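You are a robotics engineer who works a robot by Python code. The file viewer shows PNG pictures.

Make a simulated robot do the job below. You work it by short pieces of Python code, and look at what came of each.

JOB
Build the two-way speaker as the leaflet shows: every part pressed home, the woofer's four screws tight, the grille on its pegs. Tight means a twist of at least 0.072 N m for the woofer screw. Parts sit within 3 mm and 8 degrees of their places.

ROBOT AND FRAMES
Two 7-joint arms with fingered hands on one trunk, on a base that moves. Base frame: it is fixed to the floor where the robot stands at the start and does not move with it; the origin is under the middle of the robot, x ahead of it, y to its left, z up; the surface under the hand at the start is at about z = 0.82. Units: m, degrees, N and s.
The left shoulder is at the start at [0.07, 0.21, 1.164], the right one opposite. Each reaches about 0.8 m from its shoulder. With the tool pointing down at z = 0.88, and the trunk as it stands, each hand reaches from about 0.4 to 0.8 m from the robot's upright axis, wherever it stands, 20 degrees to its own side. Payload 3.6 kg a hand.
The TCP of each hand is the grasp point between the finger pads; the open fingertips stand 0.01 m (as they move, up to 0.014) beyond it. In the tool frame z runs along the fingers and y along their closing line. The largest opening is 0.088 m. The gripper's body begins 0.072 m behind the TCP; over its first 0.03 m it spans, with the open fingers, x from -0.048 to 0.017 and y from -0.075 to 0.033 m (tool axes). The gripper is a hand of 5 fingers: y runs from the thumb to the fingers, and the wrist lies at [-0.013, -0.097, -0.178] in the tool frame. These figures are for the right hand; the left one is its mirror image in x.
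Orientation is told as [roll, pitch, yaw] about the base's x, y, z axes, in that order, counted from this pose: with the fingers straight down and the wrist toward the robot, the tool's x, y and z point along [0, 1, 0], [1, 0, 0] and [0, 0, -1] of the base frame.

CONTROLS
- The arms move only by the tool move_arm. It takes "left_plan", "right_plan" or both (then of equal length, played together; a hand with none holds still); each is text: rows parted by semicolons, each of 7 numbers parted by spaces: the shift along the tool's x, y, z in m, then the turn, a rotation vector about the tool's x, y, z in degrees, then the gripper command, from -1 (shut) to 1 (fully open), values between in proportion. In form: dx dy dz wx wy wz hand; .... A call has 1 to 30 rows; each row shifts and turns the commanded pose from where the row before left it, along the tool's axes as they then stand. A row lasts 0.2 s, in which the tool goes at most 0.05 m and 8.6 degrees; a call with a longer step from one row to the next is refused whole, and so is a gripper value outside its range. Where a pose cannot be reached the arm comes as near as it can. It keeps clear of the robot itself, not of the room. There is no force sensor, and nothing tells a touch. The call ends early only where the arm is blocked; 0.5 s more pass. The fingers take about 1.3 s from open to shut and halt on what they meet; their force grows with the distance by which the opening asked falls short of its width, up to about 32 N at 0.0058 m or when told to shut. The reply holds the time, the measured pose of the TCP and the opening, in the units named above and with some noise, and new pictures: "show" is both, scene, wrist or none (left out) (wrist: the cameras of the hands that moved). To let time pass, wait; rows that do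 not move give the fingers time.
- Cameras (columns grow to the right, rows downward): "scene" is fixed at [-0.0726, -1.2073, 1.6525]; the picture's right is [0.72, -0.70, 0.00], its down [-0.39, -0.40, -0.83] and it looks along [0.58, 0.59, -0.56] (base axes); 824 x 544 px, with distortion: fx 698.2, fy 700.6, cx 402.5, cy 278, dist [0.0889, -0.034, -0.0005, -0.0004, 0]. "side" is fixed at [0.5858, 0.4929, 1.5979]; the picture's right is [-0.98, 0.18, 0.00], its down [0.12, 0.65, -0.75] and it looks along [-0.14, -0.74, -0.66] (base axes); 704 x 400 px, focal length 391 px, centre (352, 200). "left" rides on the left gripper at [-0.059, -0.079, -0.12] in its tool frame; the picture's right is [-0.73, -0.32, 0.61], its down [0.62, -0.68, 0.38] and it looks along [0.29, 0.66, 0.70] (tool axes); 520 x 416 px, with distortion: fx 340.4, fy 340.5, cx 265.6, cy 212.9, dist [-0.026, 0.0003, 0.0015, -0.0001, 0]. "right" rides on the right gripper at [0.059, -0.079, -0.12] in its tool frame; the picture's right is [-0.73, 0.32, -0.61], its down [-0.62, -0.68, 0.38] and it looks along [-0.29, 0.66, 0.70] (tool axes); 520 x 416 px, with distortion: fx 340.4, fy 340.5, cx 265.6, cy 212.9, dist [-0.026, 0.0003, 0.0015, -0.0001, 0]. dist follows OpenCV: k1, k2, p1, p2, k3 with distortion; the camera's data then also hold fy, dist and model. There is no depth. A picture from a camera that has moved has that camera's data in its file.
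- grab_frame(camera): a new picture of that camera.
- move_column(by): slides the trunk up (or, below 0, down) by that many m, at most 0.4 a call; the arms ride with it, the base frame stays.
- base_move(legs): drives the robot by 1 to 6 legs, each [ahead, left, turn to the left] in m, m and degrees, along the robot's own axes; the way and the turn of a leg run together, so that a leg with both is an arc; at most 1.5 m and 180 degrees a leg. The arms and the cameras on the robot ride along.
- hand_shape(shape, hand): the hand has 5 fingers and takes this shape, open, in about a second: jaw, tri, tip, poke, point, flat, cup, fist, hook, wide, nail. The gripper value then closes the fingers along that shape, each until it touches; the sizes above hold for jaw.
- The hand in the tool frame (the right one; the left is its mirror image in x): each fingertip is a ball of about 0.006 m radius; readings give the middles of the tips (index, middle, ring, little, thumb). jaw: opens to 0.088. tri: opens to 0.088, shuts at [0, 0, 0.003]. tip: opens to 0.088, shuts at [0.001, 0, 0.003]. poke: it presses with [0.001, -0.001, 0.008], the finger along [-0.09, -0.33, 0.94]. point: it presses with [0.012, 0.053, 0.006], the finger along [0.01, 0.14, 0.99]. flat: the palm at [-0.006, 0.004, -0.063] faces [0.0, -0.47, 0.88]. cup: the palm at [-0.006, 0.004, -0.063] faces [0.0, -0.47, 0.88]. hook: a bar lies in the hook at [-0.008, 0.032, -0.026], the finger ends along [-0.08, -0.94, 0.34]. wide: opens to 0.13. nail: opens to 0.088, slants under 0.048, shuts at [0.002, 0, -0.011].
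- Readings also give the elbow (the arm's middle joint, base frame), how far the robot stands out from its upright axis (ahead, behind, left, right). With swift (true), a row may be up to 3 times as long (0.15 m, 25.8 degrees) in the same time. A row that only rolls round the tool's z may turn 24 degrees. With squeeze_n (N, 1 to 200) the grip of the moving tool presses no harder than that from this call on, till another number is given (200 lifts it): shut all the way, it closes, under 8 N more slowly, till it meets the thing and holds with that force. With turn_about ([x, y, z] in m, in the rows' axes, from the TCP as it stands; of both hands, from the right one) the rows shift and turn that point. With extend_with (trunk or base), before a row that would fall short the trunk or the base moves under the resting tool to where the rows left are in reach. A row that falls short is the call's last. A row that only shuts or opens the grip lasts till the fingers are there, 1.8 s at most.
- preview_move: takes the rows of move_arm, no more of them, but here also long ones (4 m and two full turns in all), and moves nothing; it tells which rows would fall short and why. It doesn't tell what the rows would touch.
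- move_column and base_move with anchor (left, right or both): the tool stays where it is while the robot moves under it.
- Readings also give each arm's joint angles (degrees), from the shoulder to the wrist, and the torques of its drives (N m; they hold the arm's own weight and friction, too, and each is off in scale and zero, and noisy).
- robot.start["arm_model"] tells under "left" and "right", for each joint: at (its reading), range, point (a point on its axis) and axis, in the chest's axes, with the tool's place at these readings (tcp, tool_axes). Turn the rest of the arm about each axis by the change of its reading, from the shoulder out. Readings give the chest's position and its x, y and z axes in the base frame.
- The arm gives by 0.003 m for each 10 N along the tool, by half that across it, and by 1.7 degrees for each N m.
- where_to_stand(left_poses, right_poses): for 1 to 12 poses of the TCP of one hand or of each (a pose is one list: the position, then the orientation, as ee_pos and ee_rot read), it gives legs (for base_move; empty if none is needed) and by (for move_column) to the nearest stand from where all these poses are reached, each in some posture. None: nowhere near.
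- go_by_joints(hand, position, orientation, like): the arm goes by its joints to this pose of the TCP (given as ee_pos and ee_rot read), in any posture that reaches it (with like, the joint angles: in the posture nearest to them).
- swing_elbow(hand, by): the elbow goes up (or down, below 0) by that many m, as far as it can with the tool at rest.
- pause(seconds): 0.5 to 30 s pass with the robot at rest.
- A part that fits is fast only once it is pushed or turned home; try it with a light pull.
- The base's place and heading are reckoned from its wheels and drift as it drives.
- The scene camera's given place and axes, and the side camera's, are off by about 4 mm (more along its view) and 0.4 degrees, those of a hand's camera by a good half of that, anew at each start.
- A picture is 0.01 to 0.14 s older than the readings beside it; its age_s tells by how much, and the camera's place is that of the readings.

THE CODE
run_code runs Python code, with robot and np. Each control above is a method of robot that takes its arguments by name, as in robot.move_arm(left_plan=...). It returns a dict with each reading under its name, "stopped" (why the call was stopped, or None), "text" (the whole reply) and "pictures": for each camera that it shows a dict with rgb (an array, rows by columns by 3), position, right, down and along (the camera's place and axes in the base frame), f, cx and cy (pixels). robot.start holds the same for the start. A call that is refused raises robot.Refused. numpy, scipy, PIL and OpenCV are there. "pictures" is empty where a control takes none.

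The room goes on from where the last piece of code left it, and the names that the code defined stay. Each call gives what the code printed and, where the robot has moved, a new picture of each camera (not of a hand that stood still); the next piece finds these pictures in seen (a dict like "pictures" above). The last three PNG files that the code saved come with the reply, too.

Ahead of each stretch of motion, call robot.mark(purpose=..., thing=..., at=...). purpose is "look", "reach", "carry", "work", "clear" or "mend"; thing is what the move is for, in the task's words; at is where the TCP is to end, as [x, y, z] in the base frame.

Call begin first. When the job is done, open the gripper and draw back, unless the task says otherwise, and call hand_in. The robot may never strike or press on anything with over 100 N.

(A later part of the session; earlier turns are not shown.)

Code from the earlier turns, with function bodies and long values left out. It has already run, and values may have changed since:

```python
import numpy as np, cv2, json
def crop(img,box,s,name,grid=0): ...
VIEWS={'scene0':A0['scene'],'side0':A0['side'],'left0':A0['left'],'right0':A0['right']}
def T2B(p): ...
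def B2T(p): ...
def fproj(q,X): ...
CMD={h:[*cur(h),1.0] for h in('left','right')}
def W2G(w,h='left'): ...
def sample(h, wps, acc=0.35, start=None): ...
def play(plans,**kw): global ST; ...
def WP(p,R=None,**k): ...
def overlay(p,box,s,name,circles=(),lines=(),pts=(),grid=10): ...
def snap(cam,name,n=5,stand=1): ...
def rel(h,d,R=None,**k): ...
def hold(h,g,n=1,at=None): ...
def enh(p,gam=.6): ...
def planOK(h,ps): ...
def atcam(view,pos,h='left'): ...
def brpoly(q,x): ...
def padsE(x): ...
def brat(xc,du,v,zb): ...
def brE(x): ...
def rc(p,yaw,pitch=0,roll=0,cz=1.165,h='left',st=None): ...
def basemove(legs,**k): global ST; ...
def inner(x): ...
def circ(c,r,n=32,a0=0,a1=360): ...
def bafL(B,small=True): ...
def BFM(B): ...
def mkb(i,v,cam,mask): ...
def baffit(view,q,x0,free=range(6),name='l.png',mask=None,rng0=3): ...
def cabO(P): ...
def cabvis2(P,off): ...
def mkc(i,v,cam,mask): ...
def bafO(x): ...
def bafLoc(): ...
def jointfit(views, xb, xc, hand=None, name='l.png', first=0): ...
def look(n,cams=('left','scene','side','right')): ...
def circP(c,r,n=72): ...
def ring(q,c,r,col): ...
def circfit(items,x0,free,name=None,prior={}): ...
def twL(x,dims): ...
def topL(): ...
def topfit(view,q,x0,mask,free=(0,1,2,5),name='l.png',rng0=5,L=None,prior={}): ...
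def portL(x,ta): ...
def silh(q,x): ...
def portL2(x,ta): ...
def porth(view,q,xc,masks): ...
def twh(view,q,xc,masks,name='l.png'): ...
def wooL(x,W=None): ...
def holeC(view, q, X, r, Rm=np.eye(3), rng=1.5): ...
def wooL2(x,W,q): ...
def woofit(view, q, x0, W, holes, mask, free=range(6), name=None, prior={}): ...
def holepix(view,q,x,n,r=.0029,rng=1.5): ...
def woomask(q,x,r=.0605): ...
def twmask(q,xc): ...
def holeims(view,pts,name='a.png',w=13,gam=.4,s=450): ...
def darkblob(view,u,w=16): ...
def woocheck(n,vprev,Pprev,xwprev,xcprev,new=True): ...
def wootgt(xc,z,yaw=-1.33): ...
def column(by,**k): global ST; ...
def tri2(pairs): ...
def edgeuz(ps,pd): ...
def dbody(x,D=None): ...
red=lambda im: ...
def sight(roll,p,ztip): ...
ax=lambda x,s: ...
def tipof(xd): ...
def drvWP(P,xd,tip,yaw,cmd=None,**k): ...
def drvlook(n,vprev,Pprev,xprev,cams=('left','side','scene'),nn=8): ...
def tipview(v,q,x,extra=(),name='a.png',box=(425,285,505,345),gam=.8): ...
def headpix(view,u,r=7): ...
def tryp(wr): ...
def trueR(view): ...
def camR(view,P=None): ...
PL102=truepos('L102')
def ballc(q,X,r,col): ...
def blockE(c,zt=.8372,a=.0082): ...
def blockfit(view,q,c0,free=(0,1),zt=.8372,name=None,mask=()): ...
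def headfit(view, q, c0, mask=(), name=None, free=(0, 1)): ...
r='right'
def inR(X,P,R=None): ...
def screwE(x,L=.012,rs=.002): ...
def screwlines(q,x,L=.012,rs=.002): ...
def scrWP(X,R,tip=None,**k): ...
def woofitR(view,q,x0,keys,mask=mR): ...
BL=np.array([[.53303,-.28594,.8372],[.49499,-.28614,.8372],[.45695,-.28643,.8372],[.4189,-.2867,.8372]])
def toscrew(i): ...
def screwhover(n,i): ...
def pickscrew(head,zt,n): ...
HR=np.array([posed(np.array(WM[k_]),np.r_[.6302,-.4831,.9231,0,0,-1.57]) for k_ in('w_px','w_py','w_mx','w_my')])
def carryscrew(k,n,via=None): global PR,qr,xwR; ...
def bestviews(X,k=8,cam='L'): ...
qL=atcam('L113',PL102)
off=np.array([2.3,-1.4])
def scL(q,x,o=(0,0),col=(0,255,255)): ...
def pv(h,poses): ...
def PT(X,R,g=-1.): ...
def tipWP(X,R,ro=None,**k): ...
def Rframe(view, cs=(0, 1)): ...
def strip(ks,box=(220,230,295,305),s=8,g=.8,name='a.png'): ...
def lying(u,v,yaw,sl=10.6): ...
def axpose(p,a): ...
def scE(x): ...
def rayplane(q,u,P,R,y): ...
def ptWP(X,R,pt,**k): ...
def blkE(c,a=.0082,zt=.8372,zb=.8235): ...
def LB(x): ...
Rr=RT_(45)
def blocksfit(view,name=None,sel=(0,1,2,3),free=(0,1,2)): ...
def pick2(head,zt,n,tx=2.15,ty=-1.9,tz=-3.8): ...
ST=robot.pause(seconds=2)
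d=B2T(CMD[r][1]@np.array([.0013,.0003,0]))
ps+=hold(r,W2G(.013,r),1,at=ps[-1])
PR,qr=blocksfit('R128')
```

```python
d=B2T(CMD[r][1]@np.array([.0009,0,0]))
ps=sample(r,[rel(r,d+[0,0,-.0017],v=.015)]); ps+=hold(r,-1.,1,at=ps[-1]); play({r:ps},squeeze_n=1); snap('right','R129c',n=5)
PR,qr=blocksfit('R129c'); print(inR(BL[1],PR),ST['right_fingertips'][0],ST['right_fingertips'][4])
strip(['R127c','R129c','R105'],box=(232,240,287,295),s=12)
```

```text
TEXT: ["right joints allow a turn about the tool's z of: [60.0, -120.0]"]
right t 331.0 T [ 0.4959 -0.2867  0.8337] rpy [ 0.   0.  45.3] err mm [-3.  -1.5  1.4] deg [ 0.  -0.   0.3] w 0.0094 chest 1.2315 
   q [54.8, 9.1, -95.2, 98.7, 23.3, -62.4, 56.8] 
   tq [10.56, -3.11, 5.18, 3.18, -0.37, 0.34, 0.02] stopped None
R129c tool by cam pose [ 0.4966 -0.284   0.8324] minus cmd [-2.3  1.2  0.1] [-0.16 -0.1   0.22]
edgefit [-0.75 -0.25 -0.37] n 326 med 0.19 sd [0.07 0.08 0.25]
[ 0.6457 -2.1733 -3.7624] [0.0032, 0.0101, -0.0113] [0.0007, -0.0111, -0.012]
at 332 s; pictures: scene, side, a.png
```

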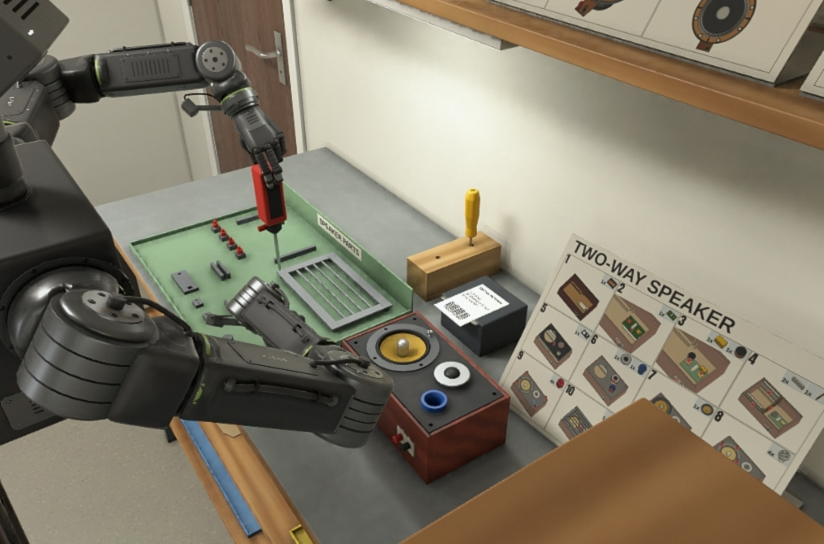

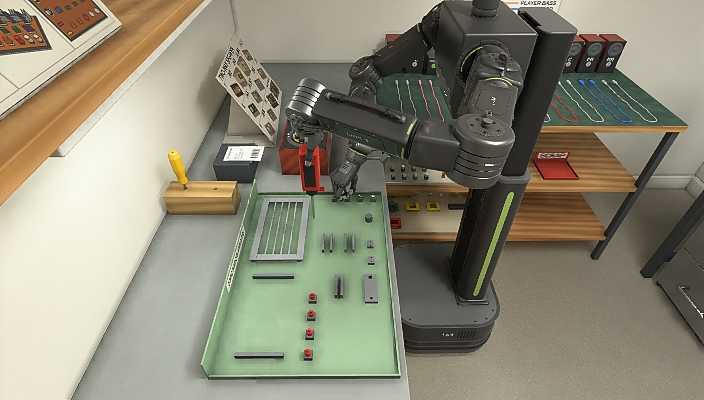

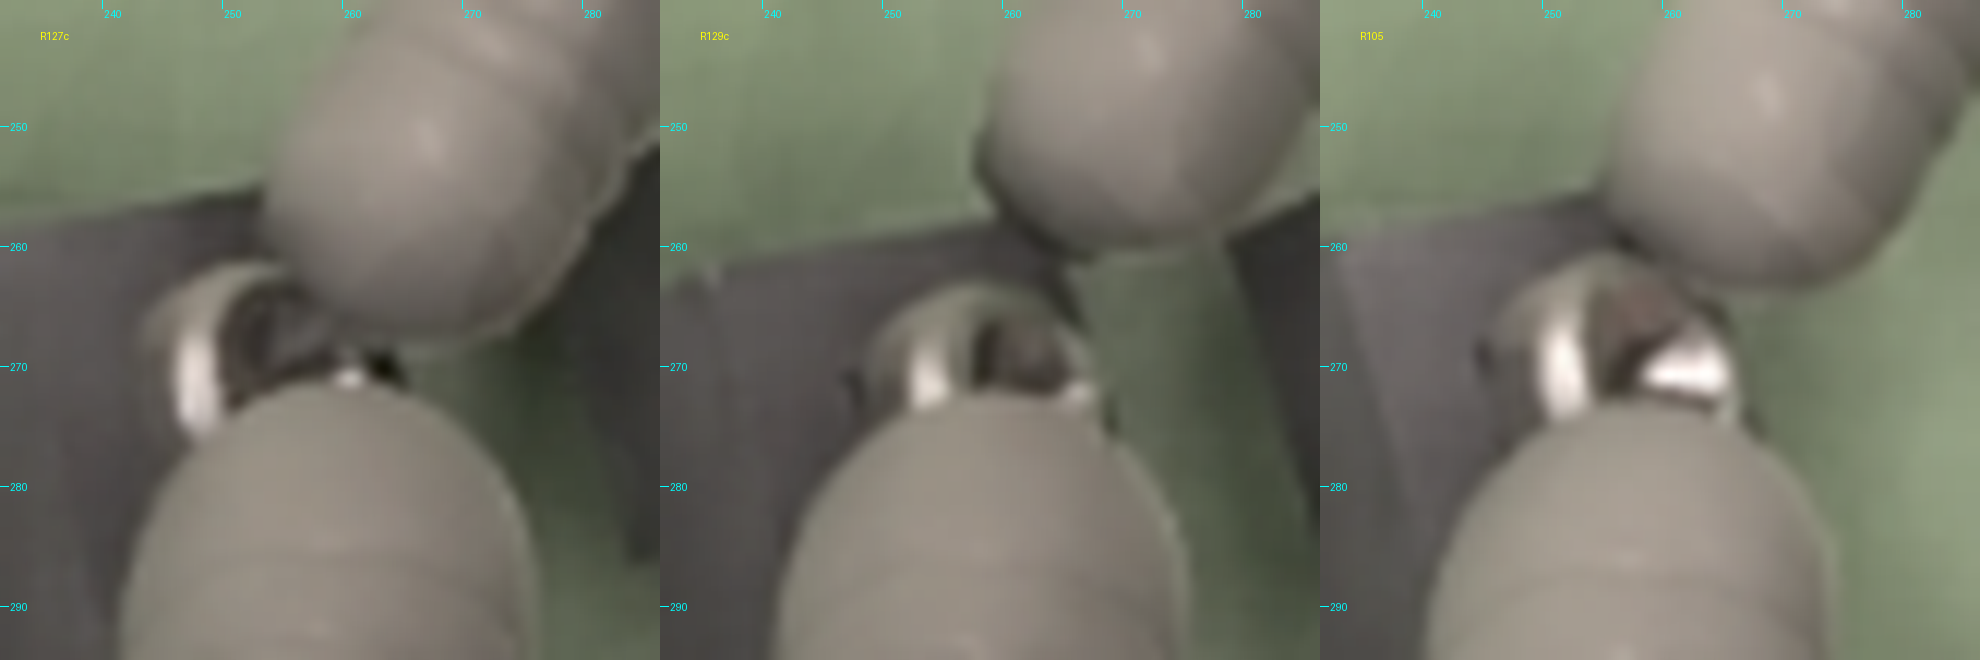

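```python
play({r:hold(r,-1.,1)},squeeze_n=2); snap('right','R129d',n=5)
PR,qr=blocksfit('R129d'); print(inR(BL[1],PR),ST['right_fingertips'][0],ST['right_fingertips'][4])
strip(['R129c','R129d','R105'],box=(232,240,287,295),s=12)
```

```text
TEXT: ["right joints allow a turn about the tool's z of: [60.0, -120.0]"]
right t 334.6 T [ 0.4958 -0.2867  0.8337] rpy [ 0.   0.  45.3] err mm [-3.1 -1.5  1.4] deg [ 0.  -0.   0.3] w 0.0088 chest 1.2315 
   q [54.8, 9.1, -95.2, 98.7, 23.4, -62.4, 56.8] 
   tq [10.56, -2.53, 5.3, 3.47, -0.38, 0.35, 0.01] stopped None
R129d tool by cam pose [ 0.4963 -0.2841  0.8324] minus cmd [-2.6  1.1  0.1] [-0.15 -0.1   0.22]
edgefit [-0.76 -0.15 -0.47] n 324 med 0.22 sd [0.07 0.08 0.25]
[ 0.6508 -1.9225 -3.6592] [0.0029, 0.0081, -0.0112] [0.0022, -0.0107, -0.0113]
at 335 s; pictures: scene, side, a.png
```

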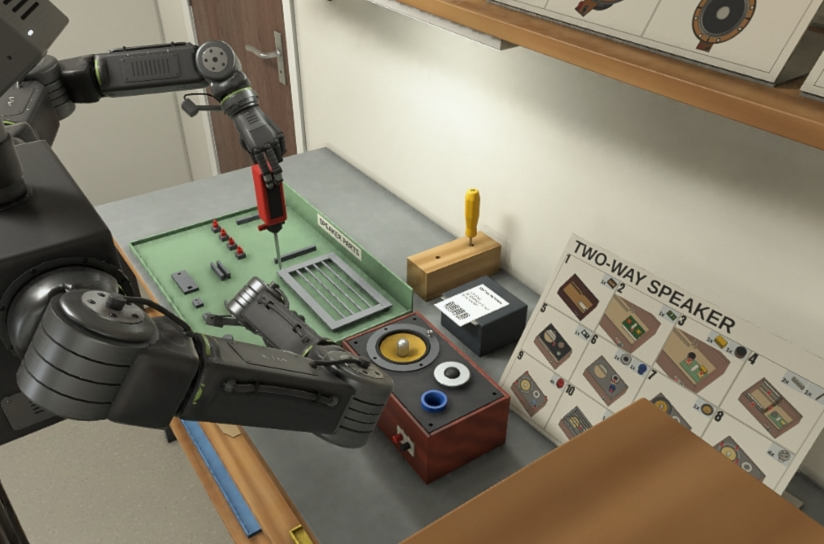

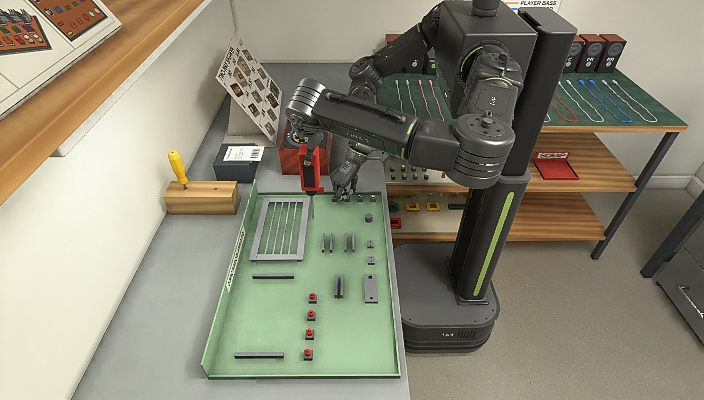

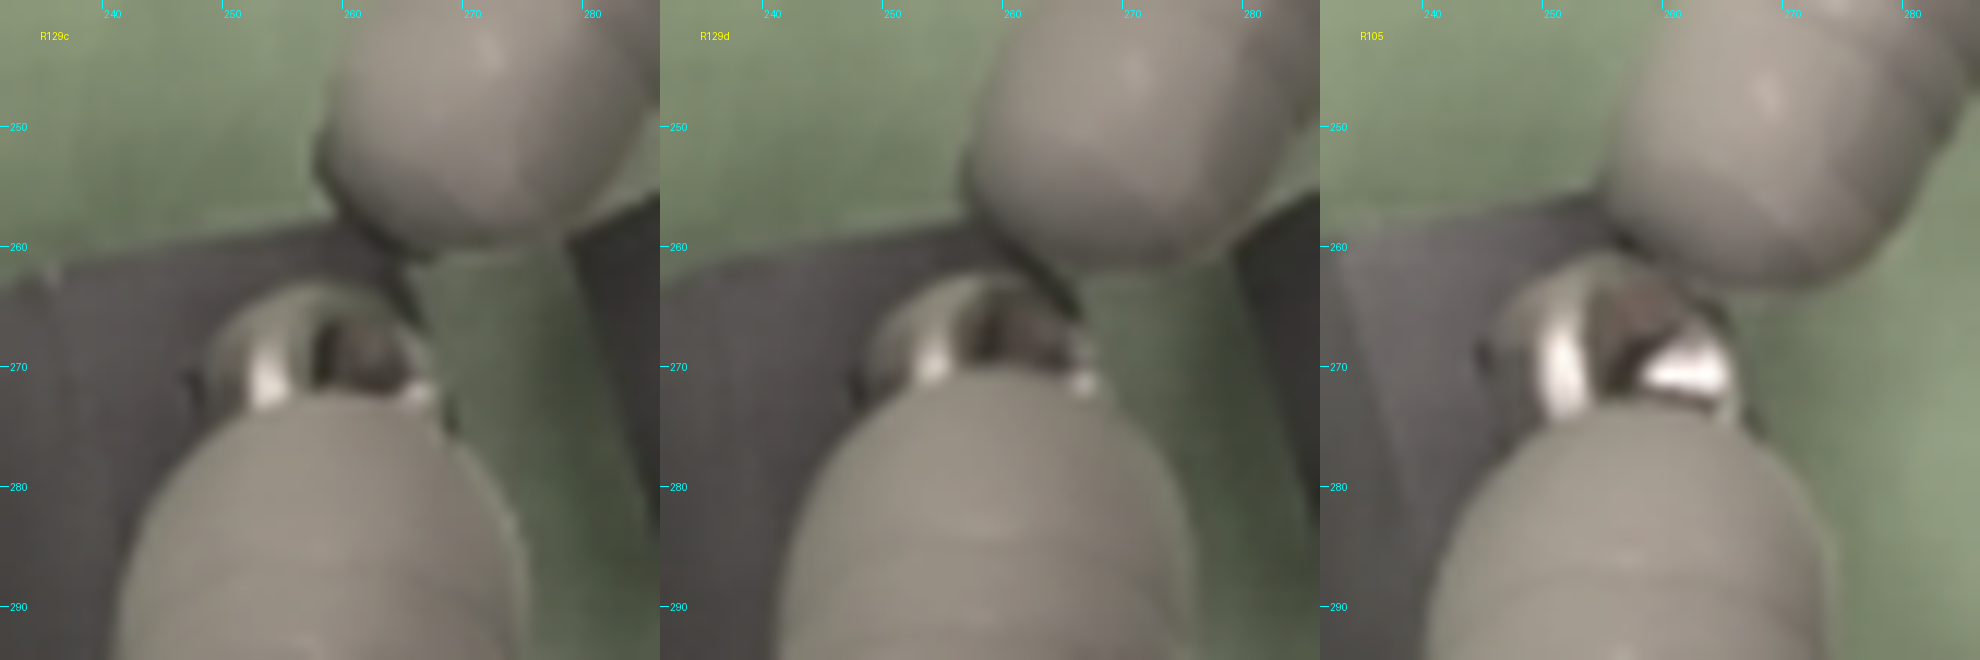

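```python
robot.mark(purpose='carry',thing='woofer screw',at=list(CMD[r][0]+[0,0,.009]))
play({r:sample(r,[rel(r,[0,0,.002],v=.008,b=.0005),rel(r,[0,0,.009],v=.03)])},squeeze_n=1.3); look(129,('right',)); print(ST['right_fingertips'][0],ST['right_fingertips'][4])
strip(['R129d','R129','R127'],box=(225,242,280,297),s=12)
```

```text
TEXT: ["right joints allow a turn about the tool's z of: [20.0, -120.0]"]
right t 336.6 T [ 0.4957 -0.2844  0.8428] rpy [ 0.   0.  45.3] err mm [-3.2  0.8  1.5] deg [ 0.  -0.   0.3] w 0.0054 chest 1.2315 
   q [55.4, 9.1, -94.7, 99.8, 24.1, -63.6, 56.7] 
   tq [10.57, -2.32, 5.19, 3.05, -0.29, 0.32, 0.01] stopped None
R129 tool by cam pose [ 0.4966 -0.2828  0.8421] minus cmd [-2.4  2.3  0.8] [-0.13 -0.04  0.3 ]
[0.0037, 0.0077, -0.0108] [0.0013, -0.0089, -0.012]
at 337 s; pictures: scene, right, side, a.png
```

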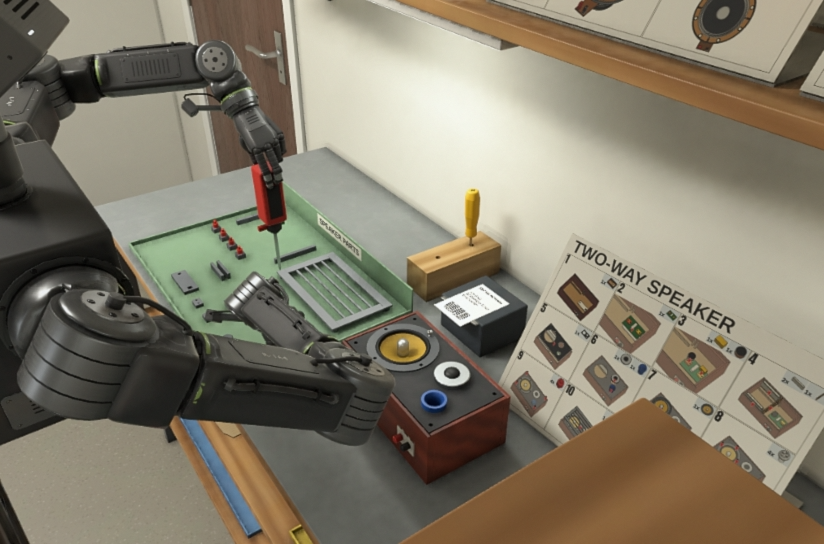

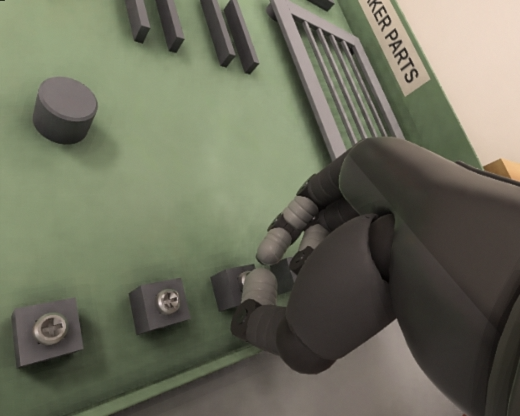

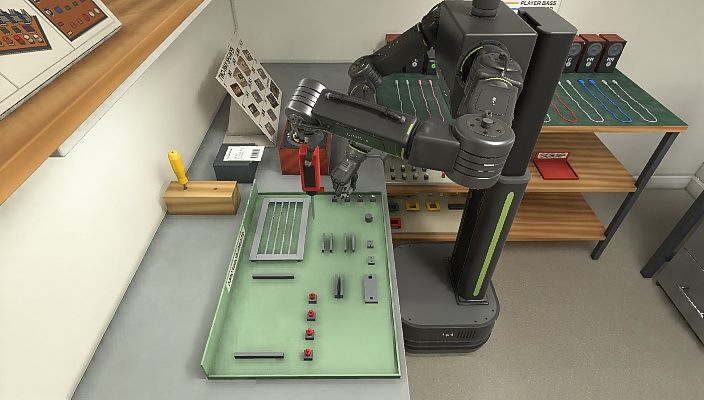

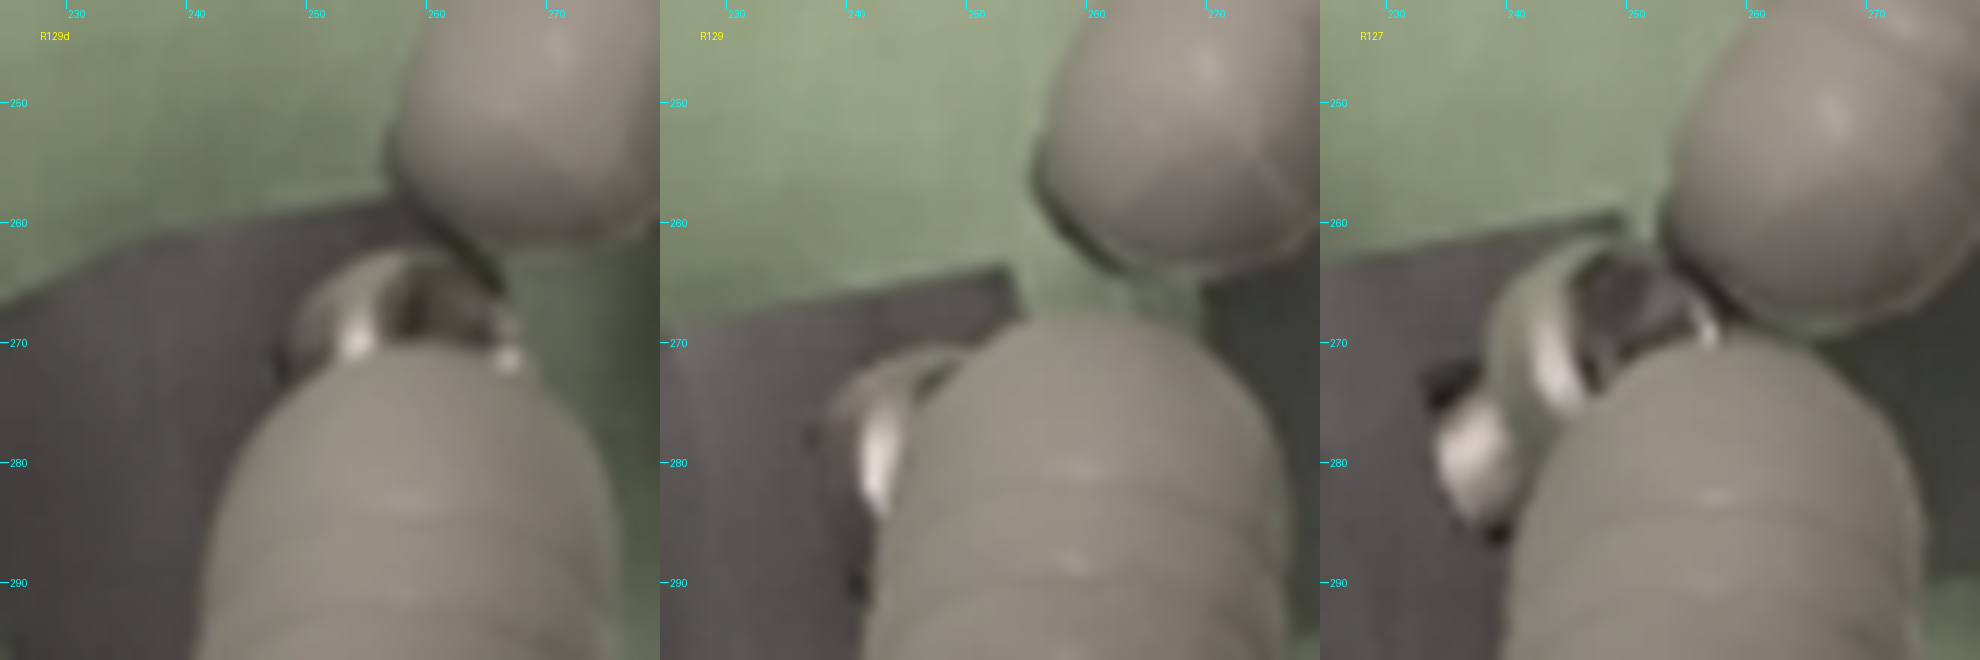

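```python
robot.mark(purpose='reach',thing='woofer screw',at=list(CMD[r][0]+[0,0,-.009]))
g11=W2G(.012,r); d=B2T(CMD[r][1]@np.array([-.0001,-.0007,0]))
ps=hold(r,g11,1); ps+=sample(r,[rel(r,d+[0,0,-.009],v=.025)],start=ps[-1]); ps+=hold(r,-1.,1,at=ps[-1]); play({r:ps},squeeze_n=3); snap('right','R130c',n=5)
PR,qr=blocksfit('R130c'); print(inR(BL[1],PR),ST['right_fingertips'][0],ST['right_fingertips'][4])
strip(['R129d','R130c','R127c'],box=(232,240,287,295),s=12)
```

```text
TEXT: ["right joints allow a turn about the tool's z of: [60.0, -120.0]"]
right t 339.1 T [ 0.4954 -0.2852  0.8328] rpy [ 0.   0.  45.3] err mm [-3.   0.5  0.5] deg [ 0.  -0.   0.3] w 0.0044 chest 1.2315 
   q [54.5, 9.2, -95.1, 98.9, 23.1, -62.6, 56.7] 
   tq [10.42, -2.57, 4.45, 2.51, -0.15, 0.14, -0.02] stopped None
R130c tool by cam pose [ 0.4966 -0.2829  0.8349] minus cmd [-1.9  2.9  2.6] [-0.08 -0.16  0.33]
edgefit [0.22 1.27 0.39] n 328 med 0.22 sd [0.07 0.08 0.26]
[ 0.0056 -1.1638 -3.7159] [0.0032, 0.0075, -0.0103] [0.0021, -0.0107, -0.0121]
at 339 s; pictures: scene, right, side, a.png
```

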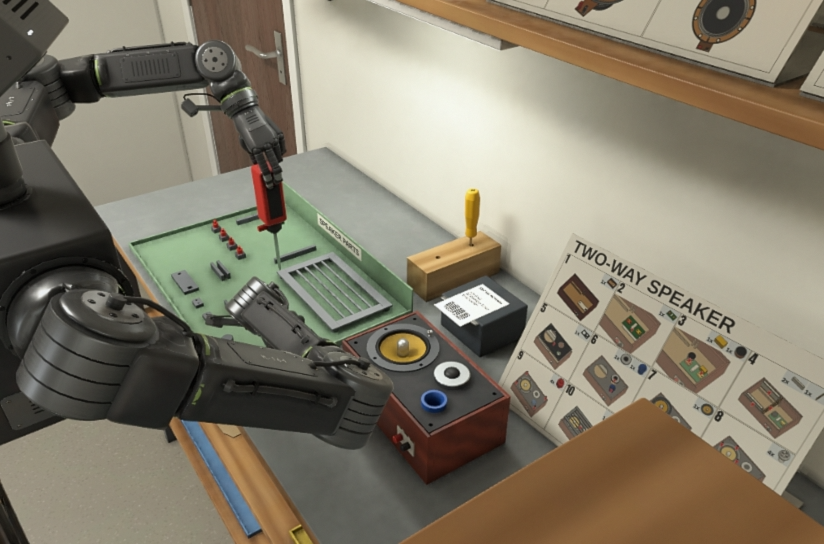

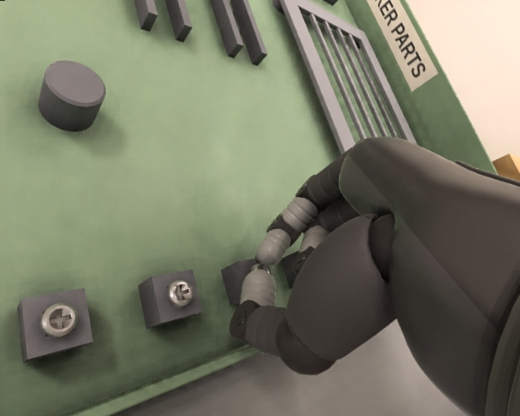

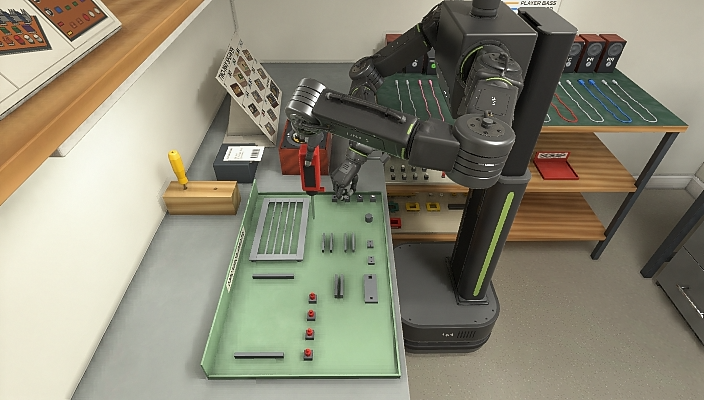

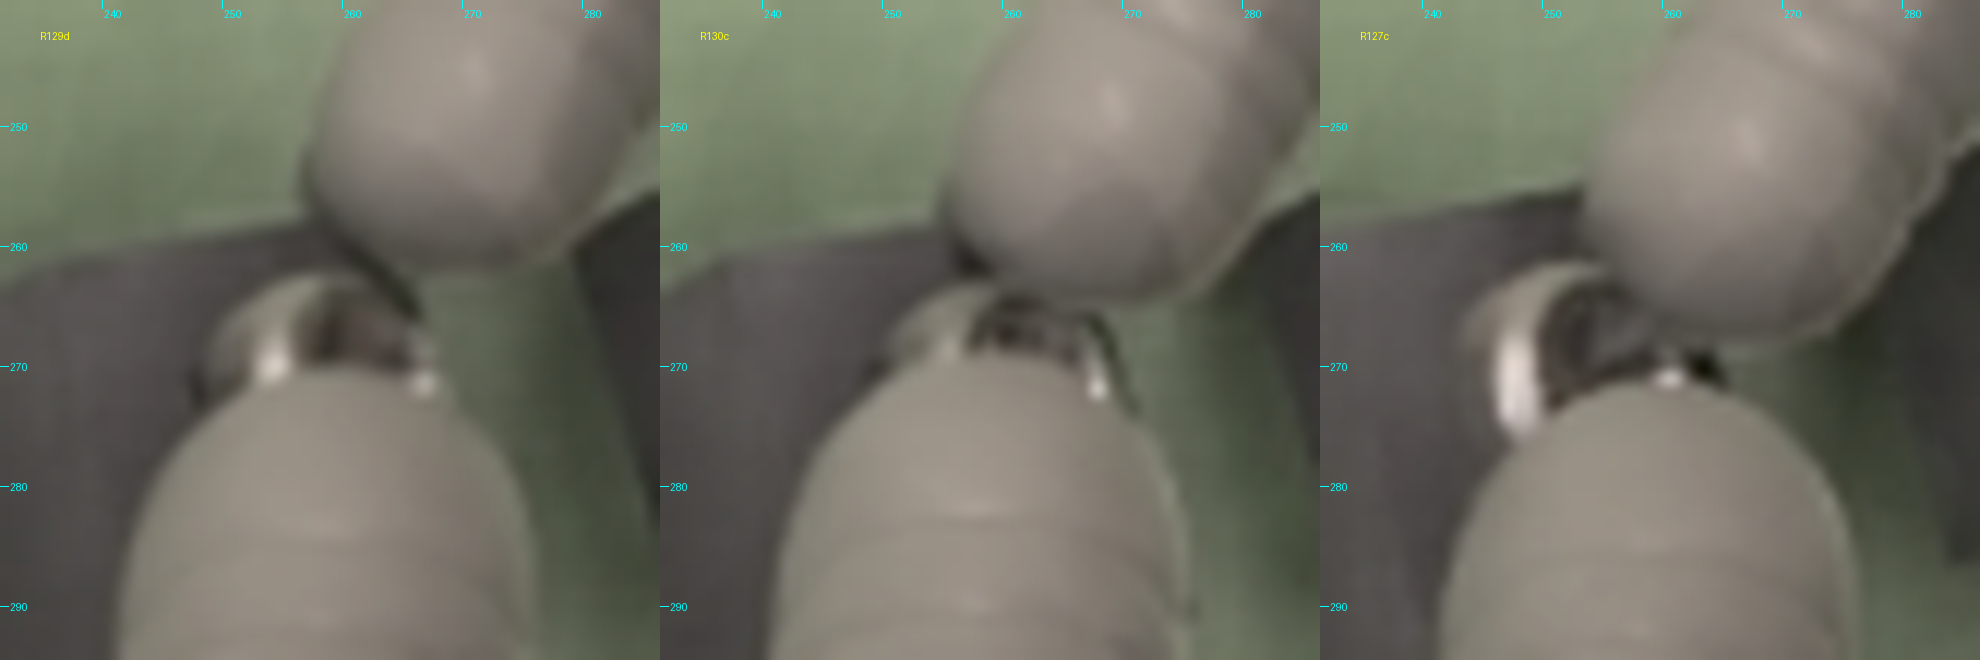

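```python
robot.mark(purpose='carry',thing='woofer screw',at=list(CMD[r][0]+[0,0,.009]))
play({r:sample(r,[rel(r,[0,0,.009],v=.03)])},squeeze_n=1); look(130,('right',)); print(ST['right_fingertips'][0],ST['right_fingertips'][4])
strip(['R130c','R130','R127'],box=(228,242,283,297),s=12)
```

```text
TEXT: ["right joints allow a turn about the tool's z of: [20.0, -120.0]"]
right t 340.1 T [ 0.4956 -0.284   0.8413] rpy [ 0.   0.  45.3] err mm [-2.8  1.8  0. ] deg [ 0.  -0.   0.3] w 0.0038 chest 1.2315 
   q [55.2, 9.3, -94.4, 99.9, 24.0, -63.7, 56.5] 
   tq [10.86, -3.11, 5.25, 2.99, -0.32, 0.32, 0.0] stopped None
R130 tool by cam pose [ 0.4961 -0.2833  0.843 ] minus cmd [-2.4  2.4  1.7] [-0.11 -0.08  0.28]
[0.0032, 0.0075, -0.0103] [0.0021, -0.0107, -0.0121]
at 340 s; pictures: scene, right, side, a.png
```

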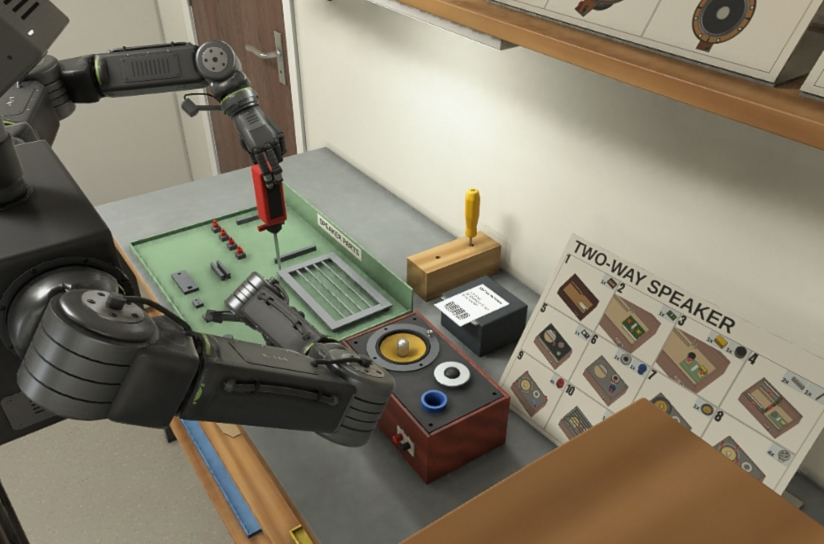

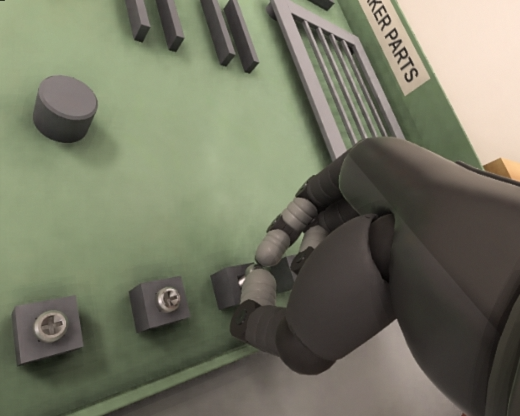

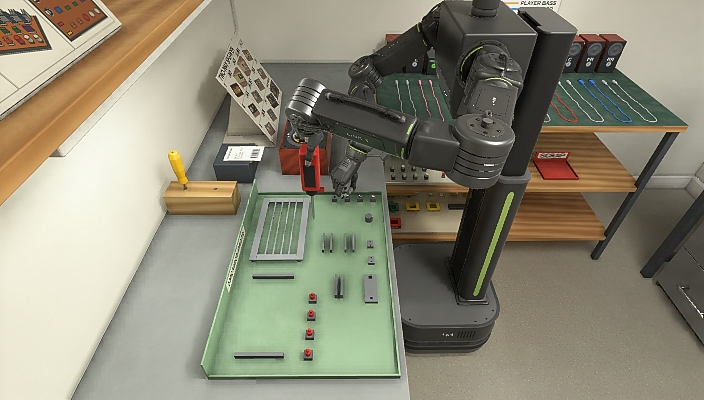

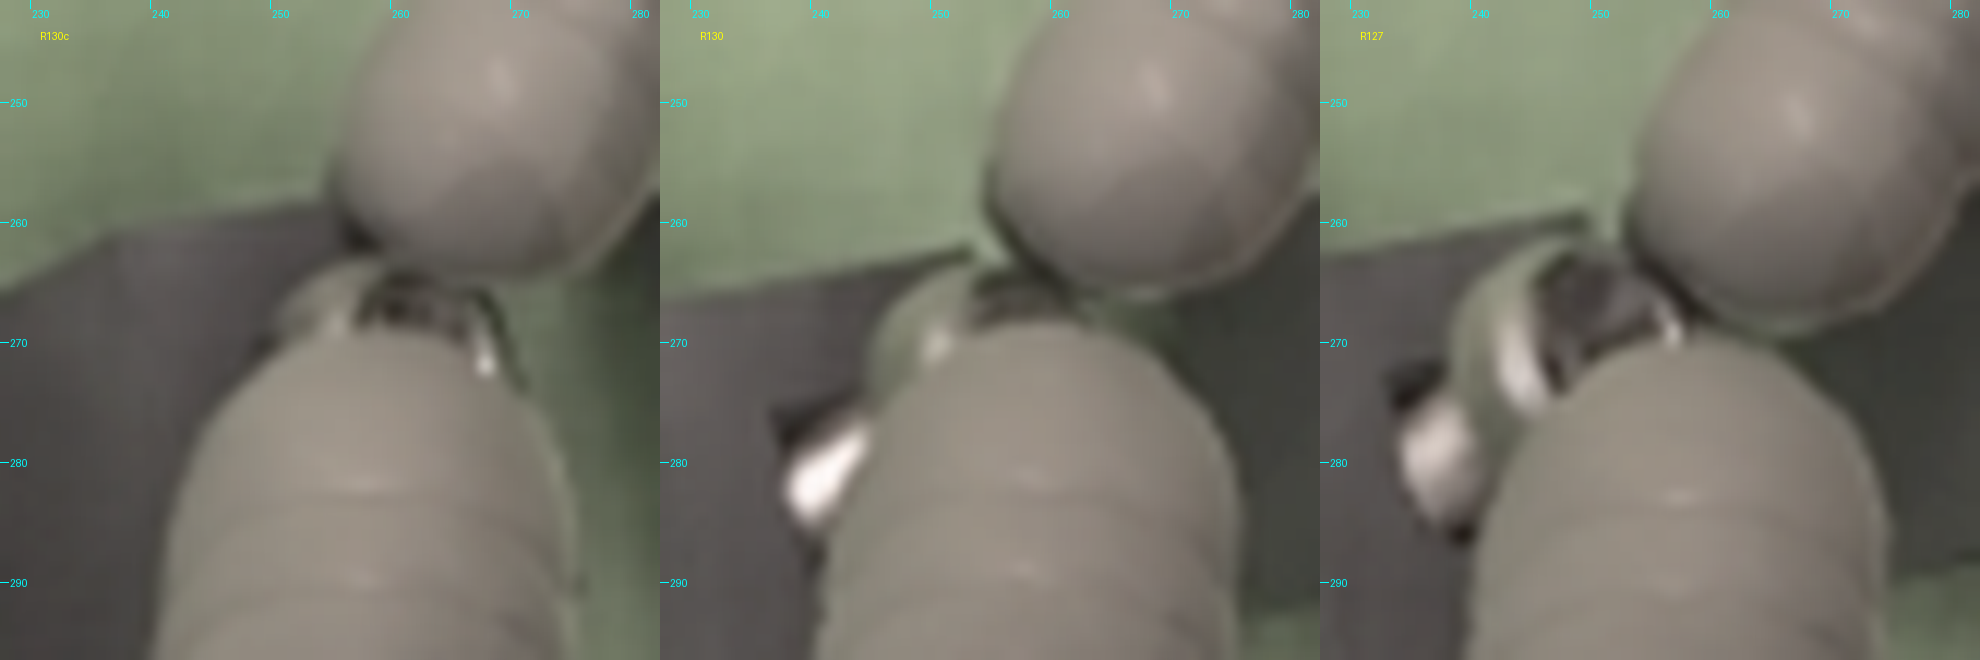

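```python
ST=robot.pause(seconds=1.5); snap('right','R130b',n=5); print(ST['right_fingertips'][0],ST['right_fingertips'][4],ST['right_width'])
strip(['R130','R130b'],box=(230,252,275,292),s=20)
PR,qr=blocksfit('R130b'); print(inR(BL[1],PR))
```

```text
R130b tool by cam pose [ 0.4962 -0.2833  0.8429] minus cmd [-2.3  2.4  1.6] [-0.12 -0.1   0.29]
[0.0032, 0.0075, -0.0103] [0.0024, -0.01, -0.0112] 0.0036
edgefit [-0.84  1.39  0.22] n 349 med 0.21 sd [0.07 0.08 0.27]
[ 0.5252 -2.0345  4.7049]
at 342 s; pictures: scene, side, a.png
```

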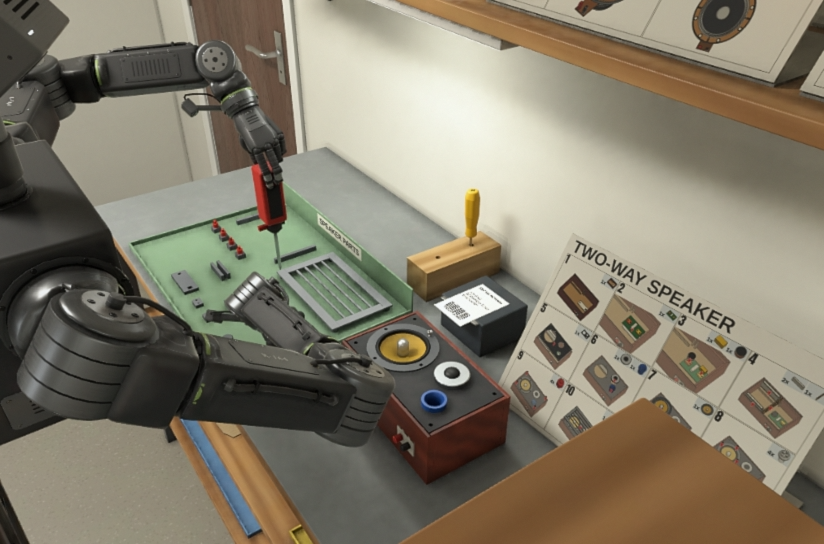

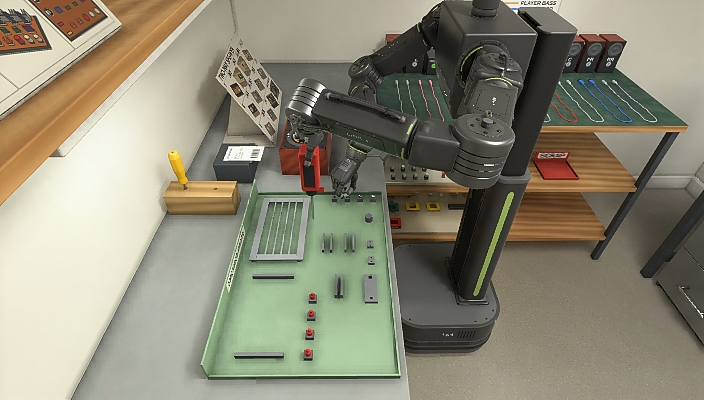

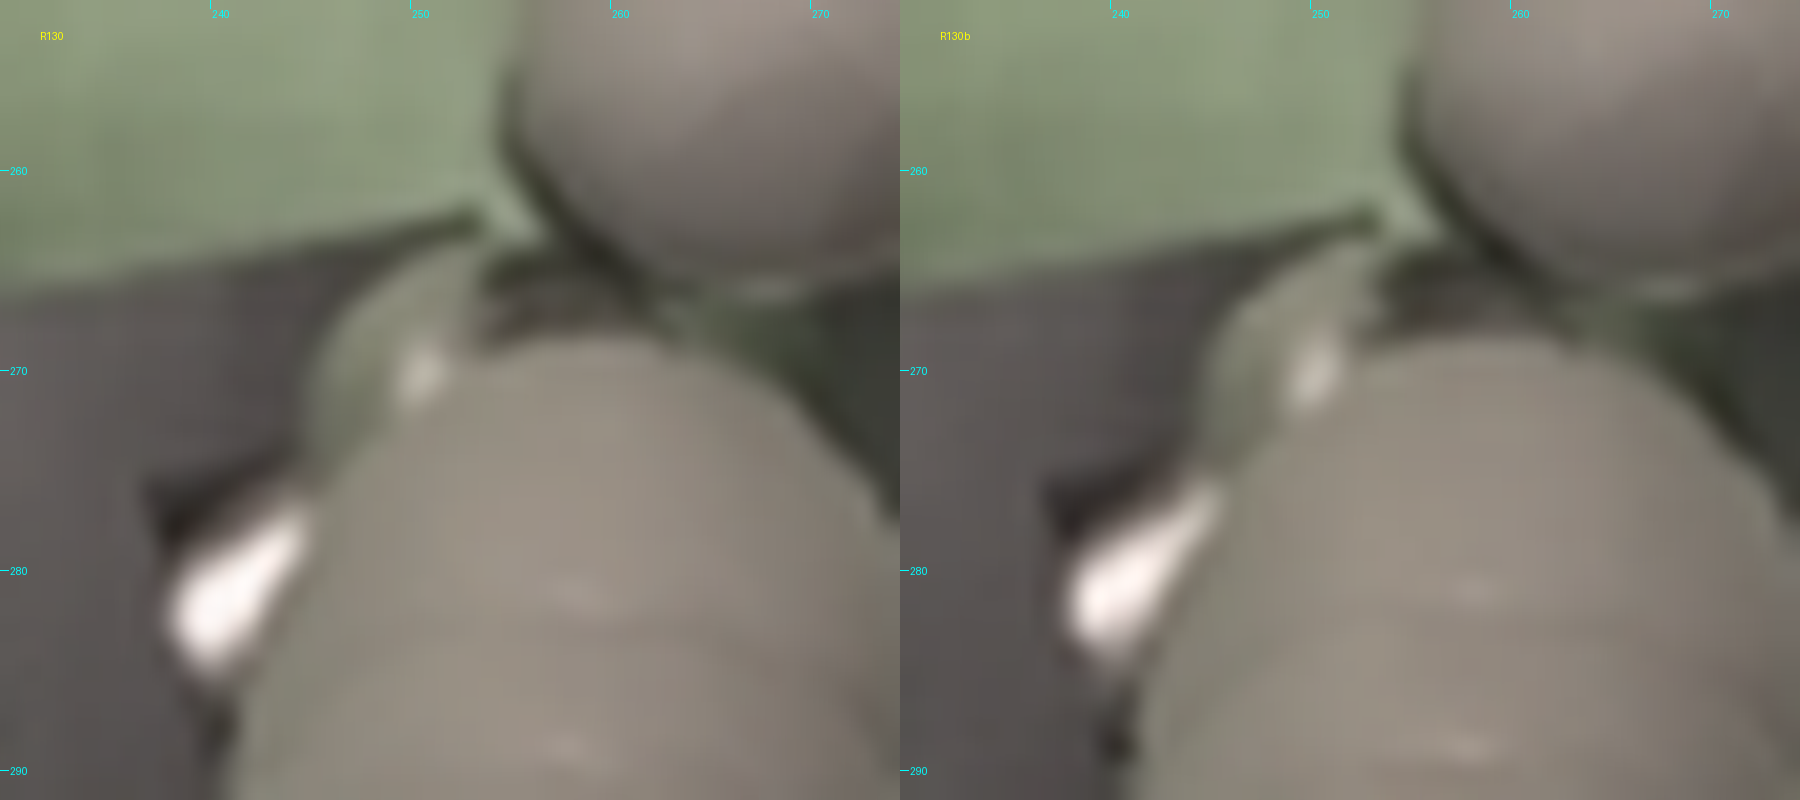

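```python
TIP=np.array([.0008,-.002,.0113]); RO2=np.array([-.0013,.0015,.0015])
def carry2(k,n,via=()):
    global PR,qr
    robot.mark(purpose='carry',thing='woofer screw',at=list(ptWP(HR[k]+[0,0,-.006],Rr,TIP)['p']))
    p0=B2T(CMD[r][0]); wr=[WP(p0+[0,0,.02],Rr,v=.06,b=.008),WP([p0[0]*.5+.26,-.35,.958],Rr,v=.2,b=.04)]+[ptWP(v,Rr,TIP,b=.03,v=.2) for v in via]+[ptWP(HR[k]+[0,0,.019],Rr,TIP,b=.01,v=.2),ptWP(HR[k]+[0,0,.007],Rr,TIP,v=.05)]
    ps=sample(r,wr,acc=.3); print(len(ps),[np.round(B2T(p[0]),3).tolist() for p in ps])
    if planOK(r,ps): play({r:ps},squeeze_n=1)
    return holeview(k,n)
def holeview(k,n):
    global PR,qr,qL
    look(n,('right','left')); PR,qr=camR('R%d'%n); print(ST['right_fingertips'][0],ST['right_fingertips'][4])
    Xt=B2T(T2B(PR)+CMD[r][1]@TIP); qL=atcam('L%d'%n,PL102)
    overlay(enh(VIEWS['R%d'%n],.7),(205,252,270,307),18,'a.png',lines=[ring(qr,HR[k],.0029,(255,0,0)),ring(qr,Xt,.0019,(0,255,255))],grid=5)
    u=(fproj(qL,T2B(HR[k]))[0]+off).astype(int); b=(u[0]-23,u[1]-17,u[0]+12,u[1]+11); print(b)
    crop(enh(VIEWS['L%d'%n],.8),b,30,'b.png',5); return b
bL=carry2(3,131,via=[[.565,-.50,.948]])
```

```text
14 [[0.498, -0.286, 0.847], [0.499, -0.286, 0.859], [0.5, -0.294, 0.873], [0.502, -0.309, 0.897], [0.506, -0.331, 0.929], [0.514, -0.36, 0.953], [0.528, -0.397, 0.958], [0.542, -0.434, 0.958], [0.557, -0.472, 0.958], [0.579, -0.504, 0.957], [0.607, -0.523, 0.954], [0.626, -0.533, 0.952], [0.632, -0.537, 0.946], [0.632, -0.537, 0.94]]
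TEXT: ["right joints allow a turn about the tool's z of: [150.0, -100.0]"]
right t 344.9 T [ 0.6295 -0.5363  0.9407] rpy [ 0.   0.1 45.3] err mm [-2.5  0.4  0.8] deg [-0.1  0.1  0.3] w 0.0001 chest 1.2321 
   q [71.9, 49.0, -87.3, 106.4, 64.3, -47.1, 18.4] 
   tq [11.58, 0.83, 6.0, 1.89, -0.11, 0.47, 0.07] stopped None
L131 tool by cam pose [ 0.5749 -0.1333  1.0966] minus cmd [ 0.   1.2 -1.1] [-0.25 -0.2   0.18]
R131 tool by cam pose [ 0.6296 -0.5362  0.9415] minus cmd [-2.5  0.5  1.6] [-0.14 -0.06  0.21]
[0.0042, 0.0028, -0.0102] [0.0023, -0.0071, -0.0123]
(np.int64(225), np.int64(97), np.int64(260), np.int64(125))
at 345 s; pictures: scene, right, side, a.png, b.png
```

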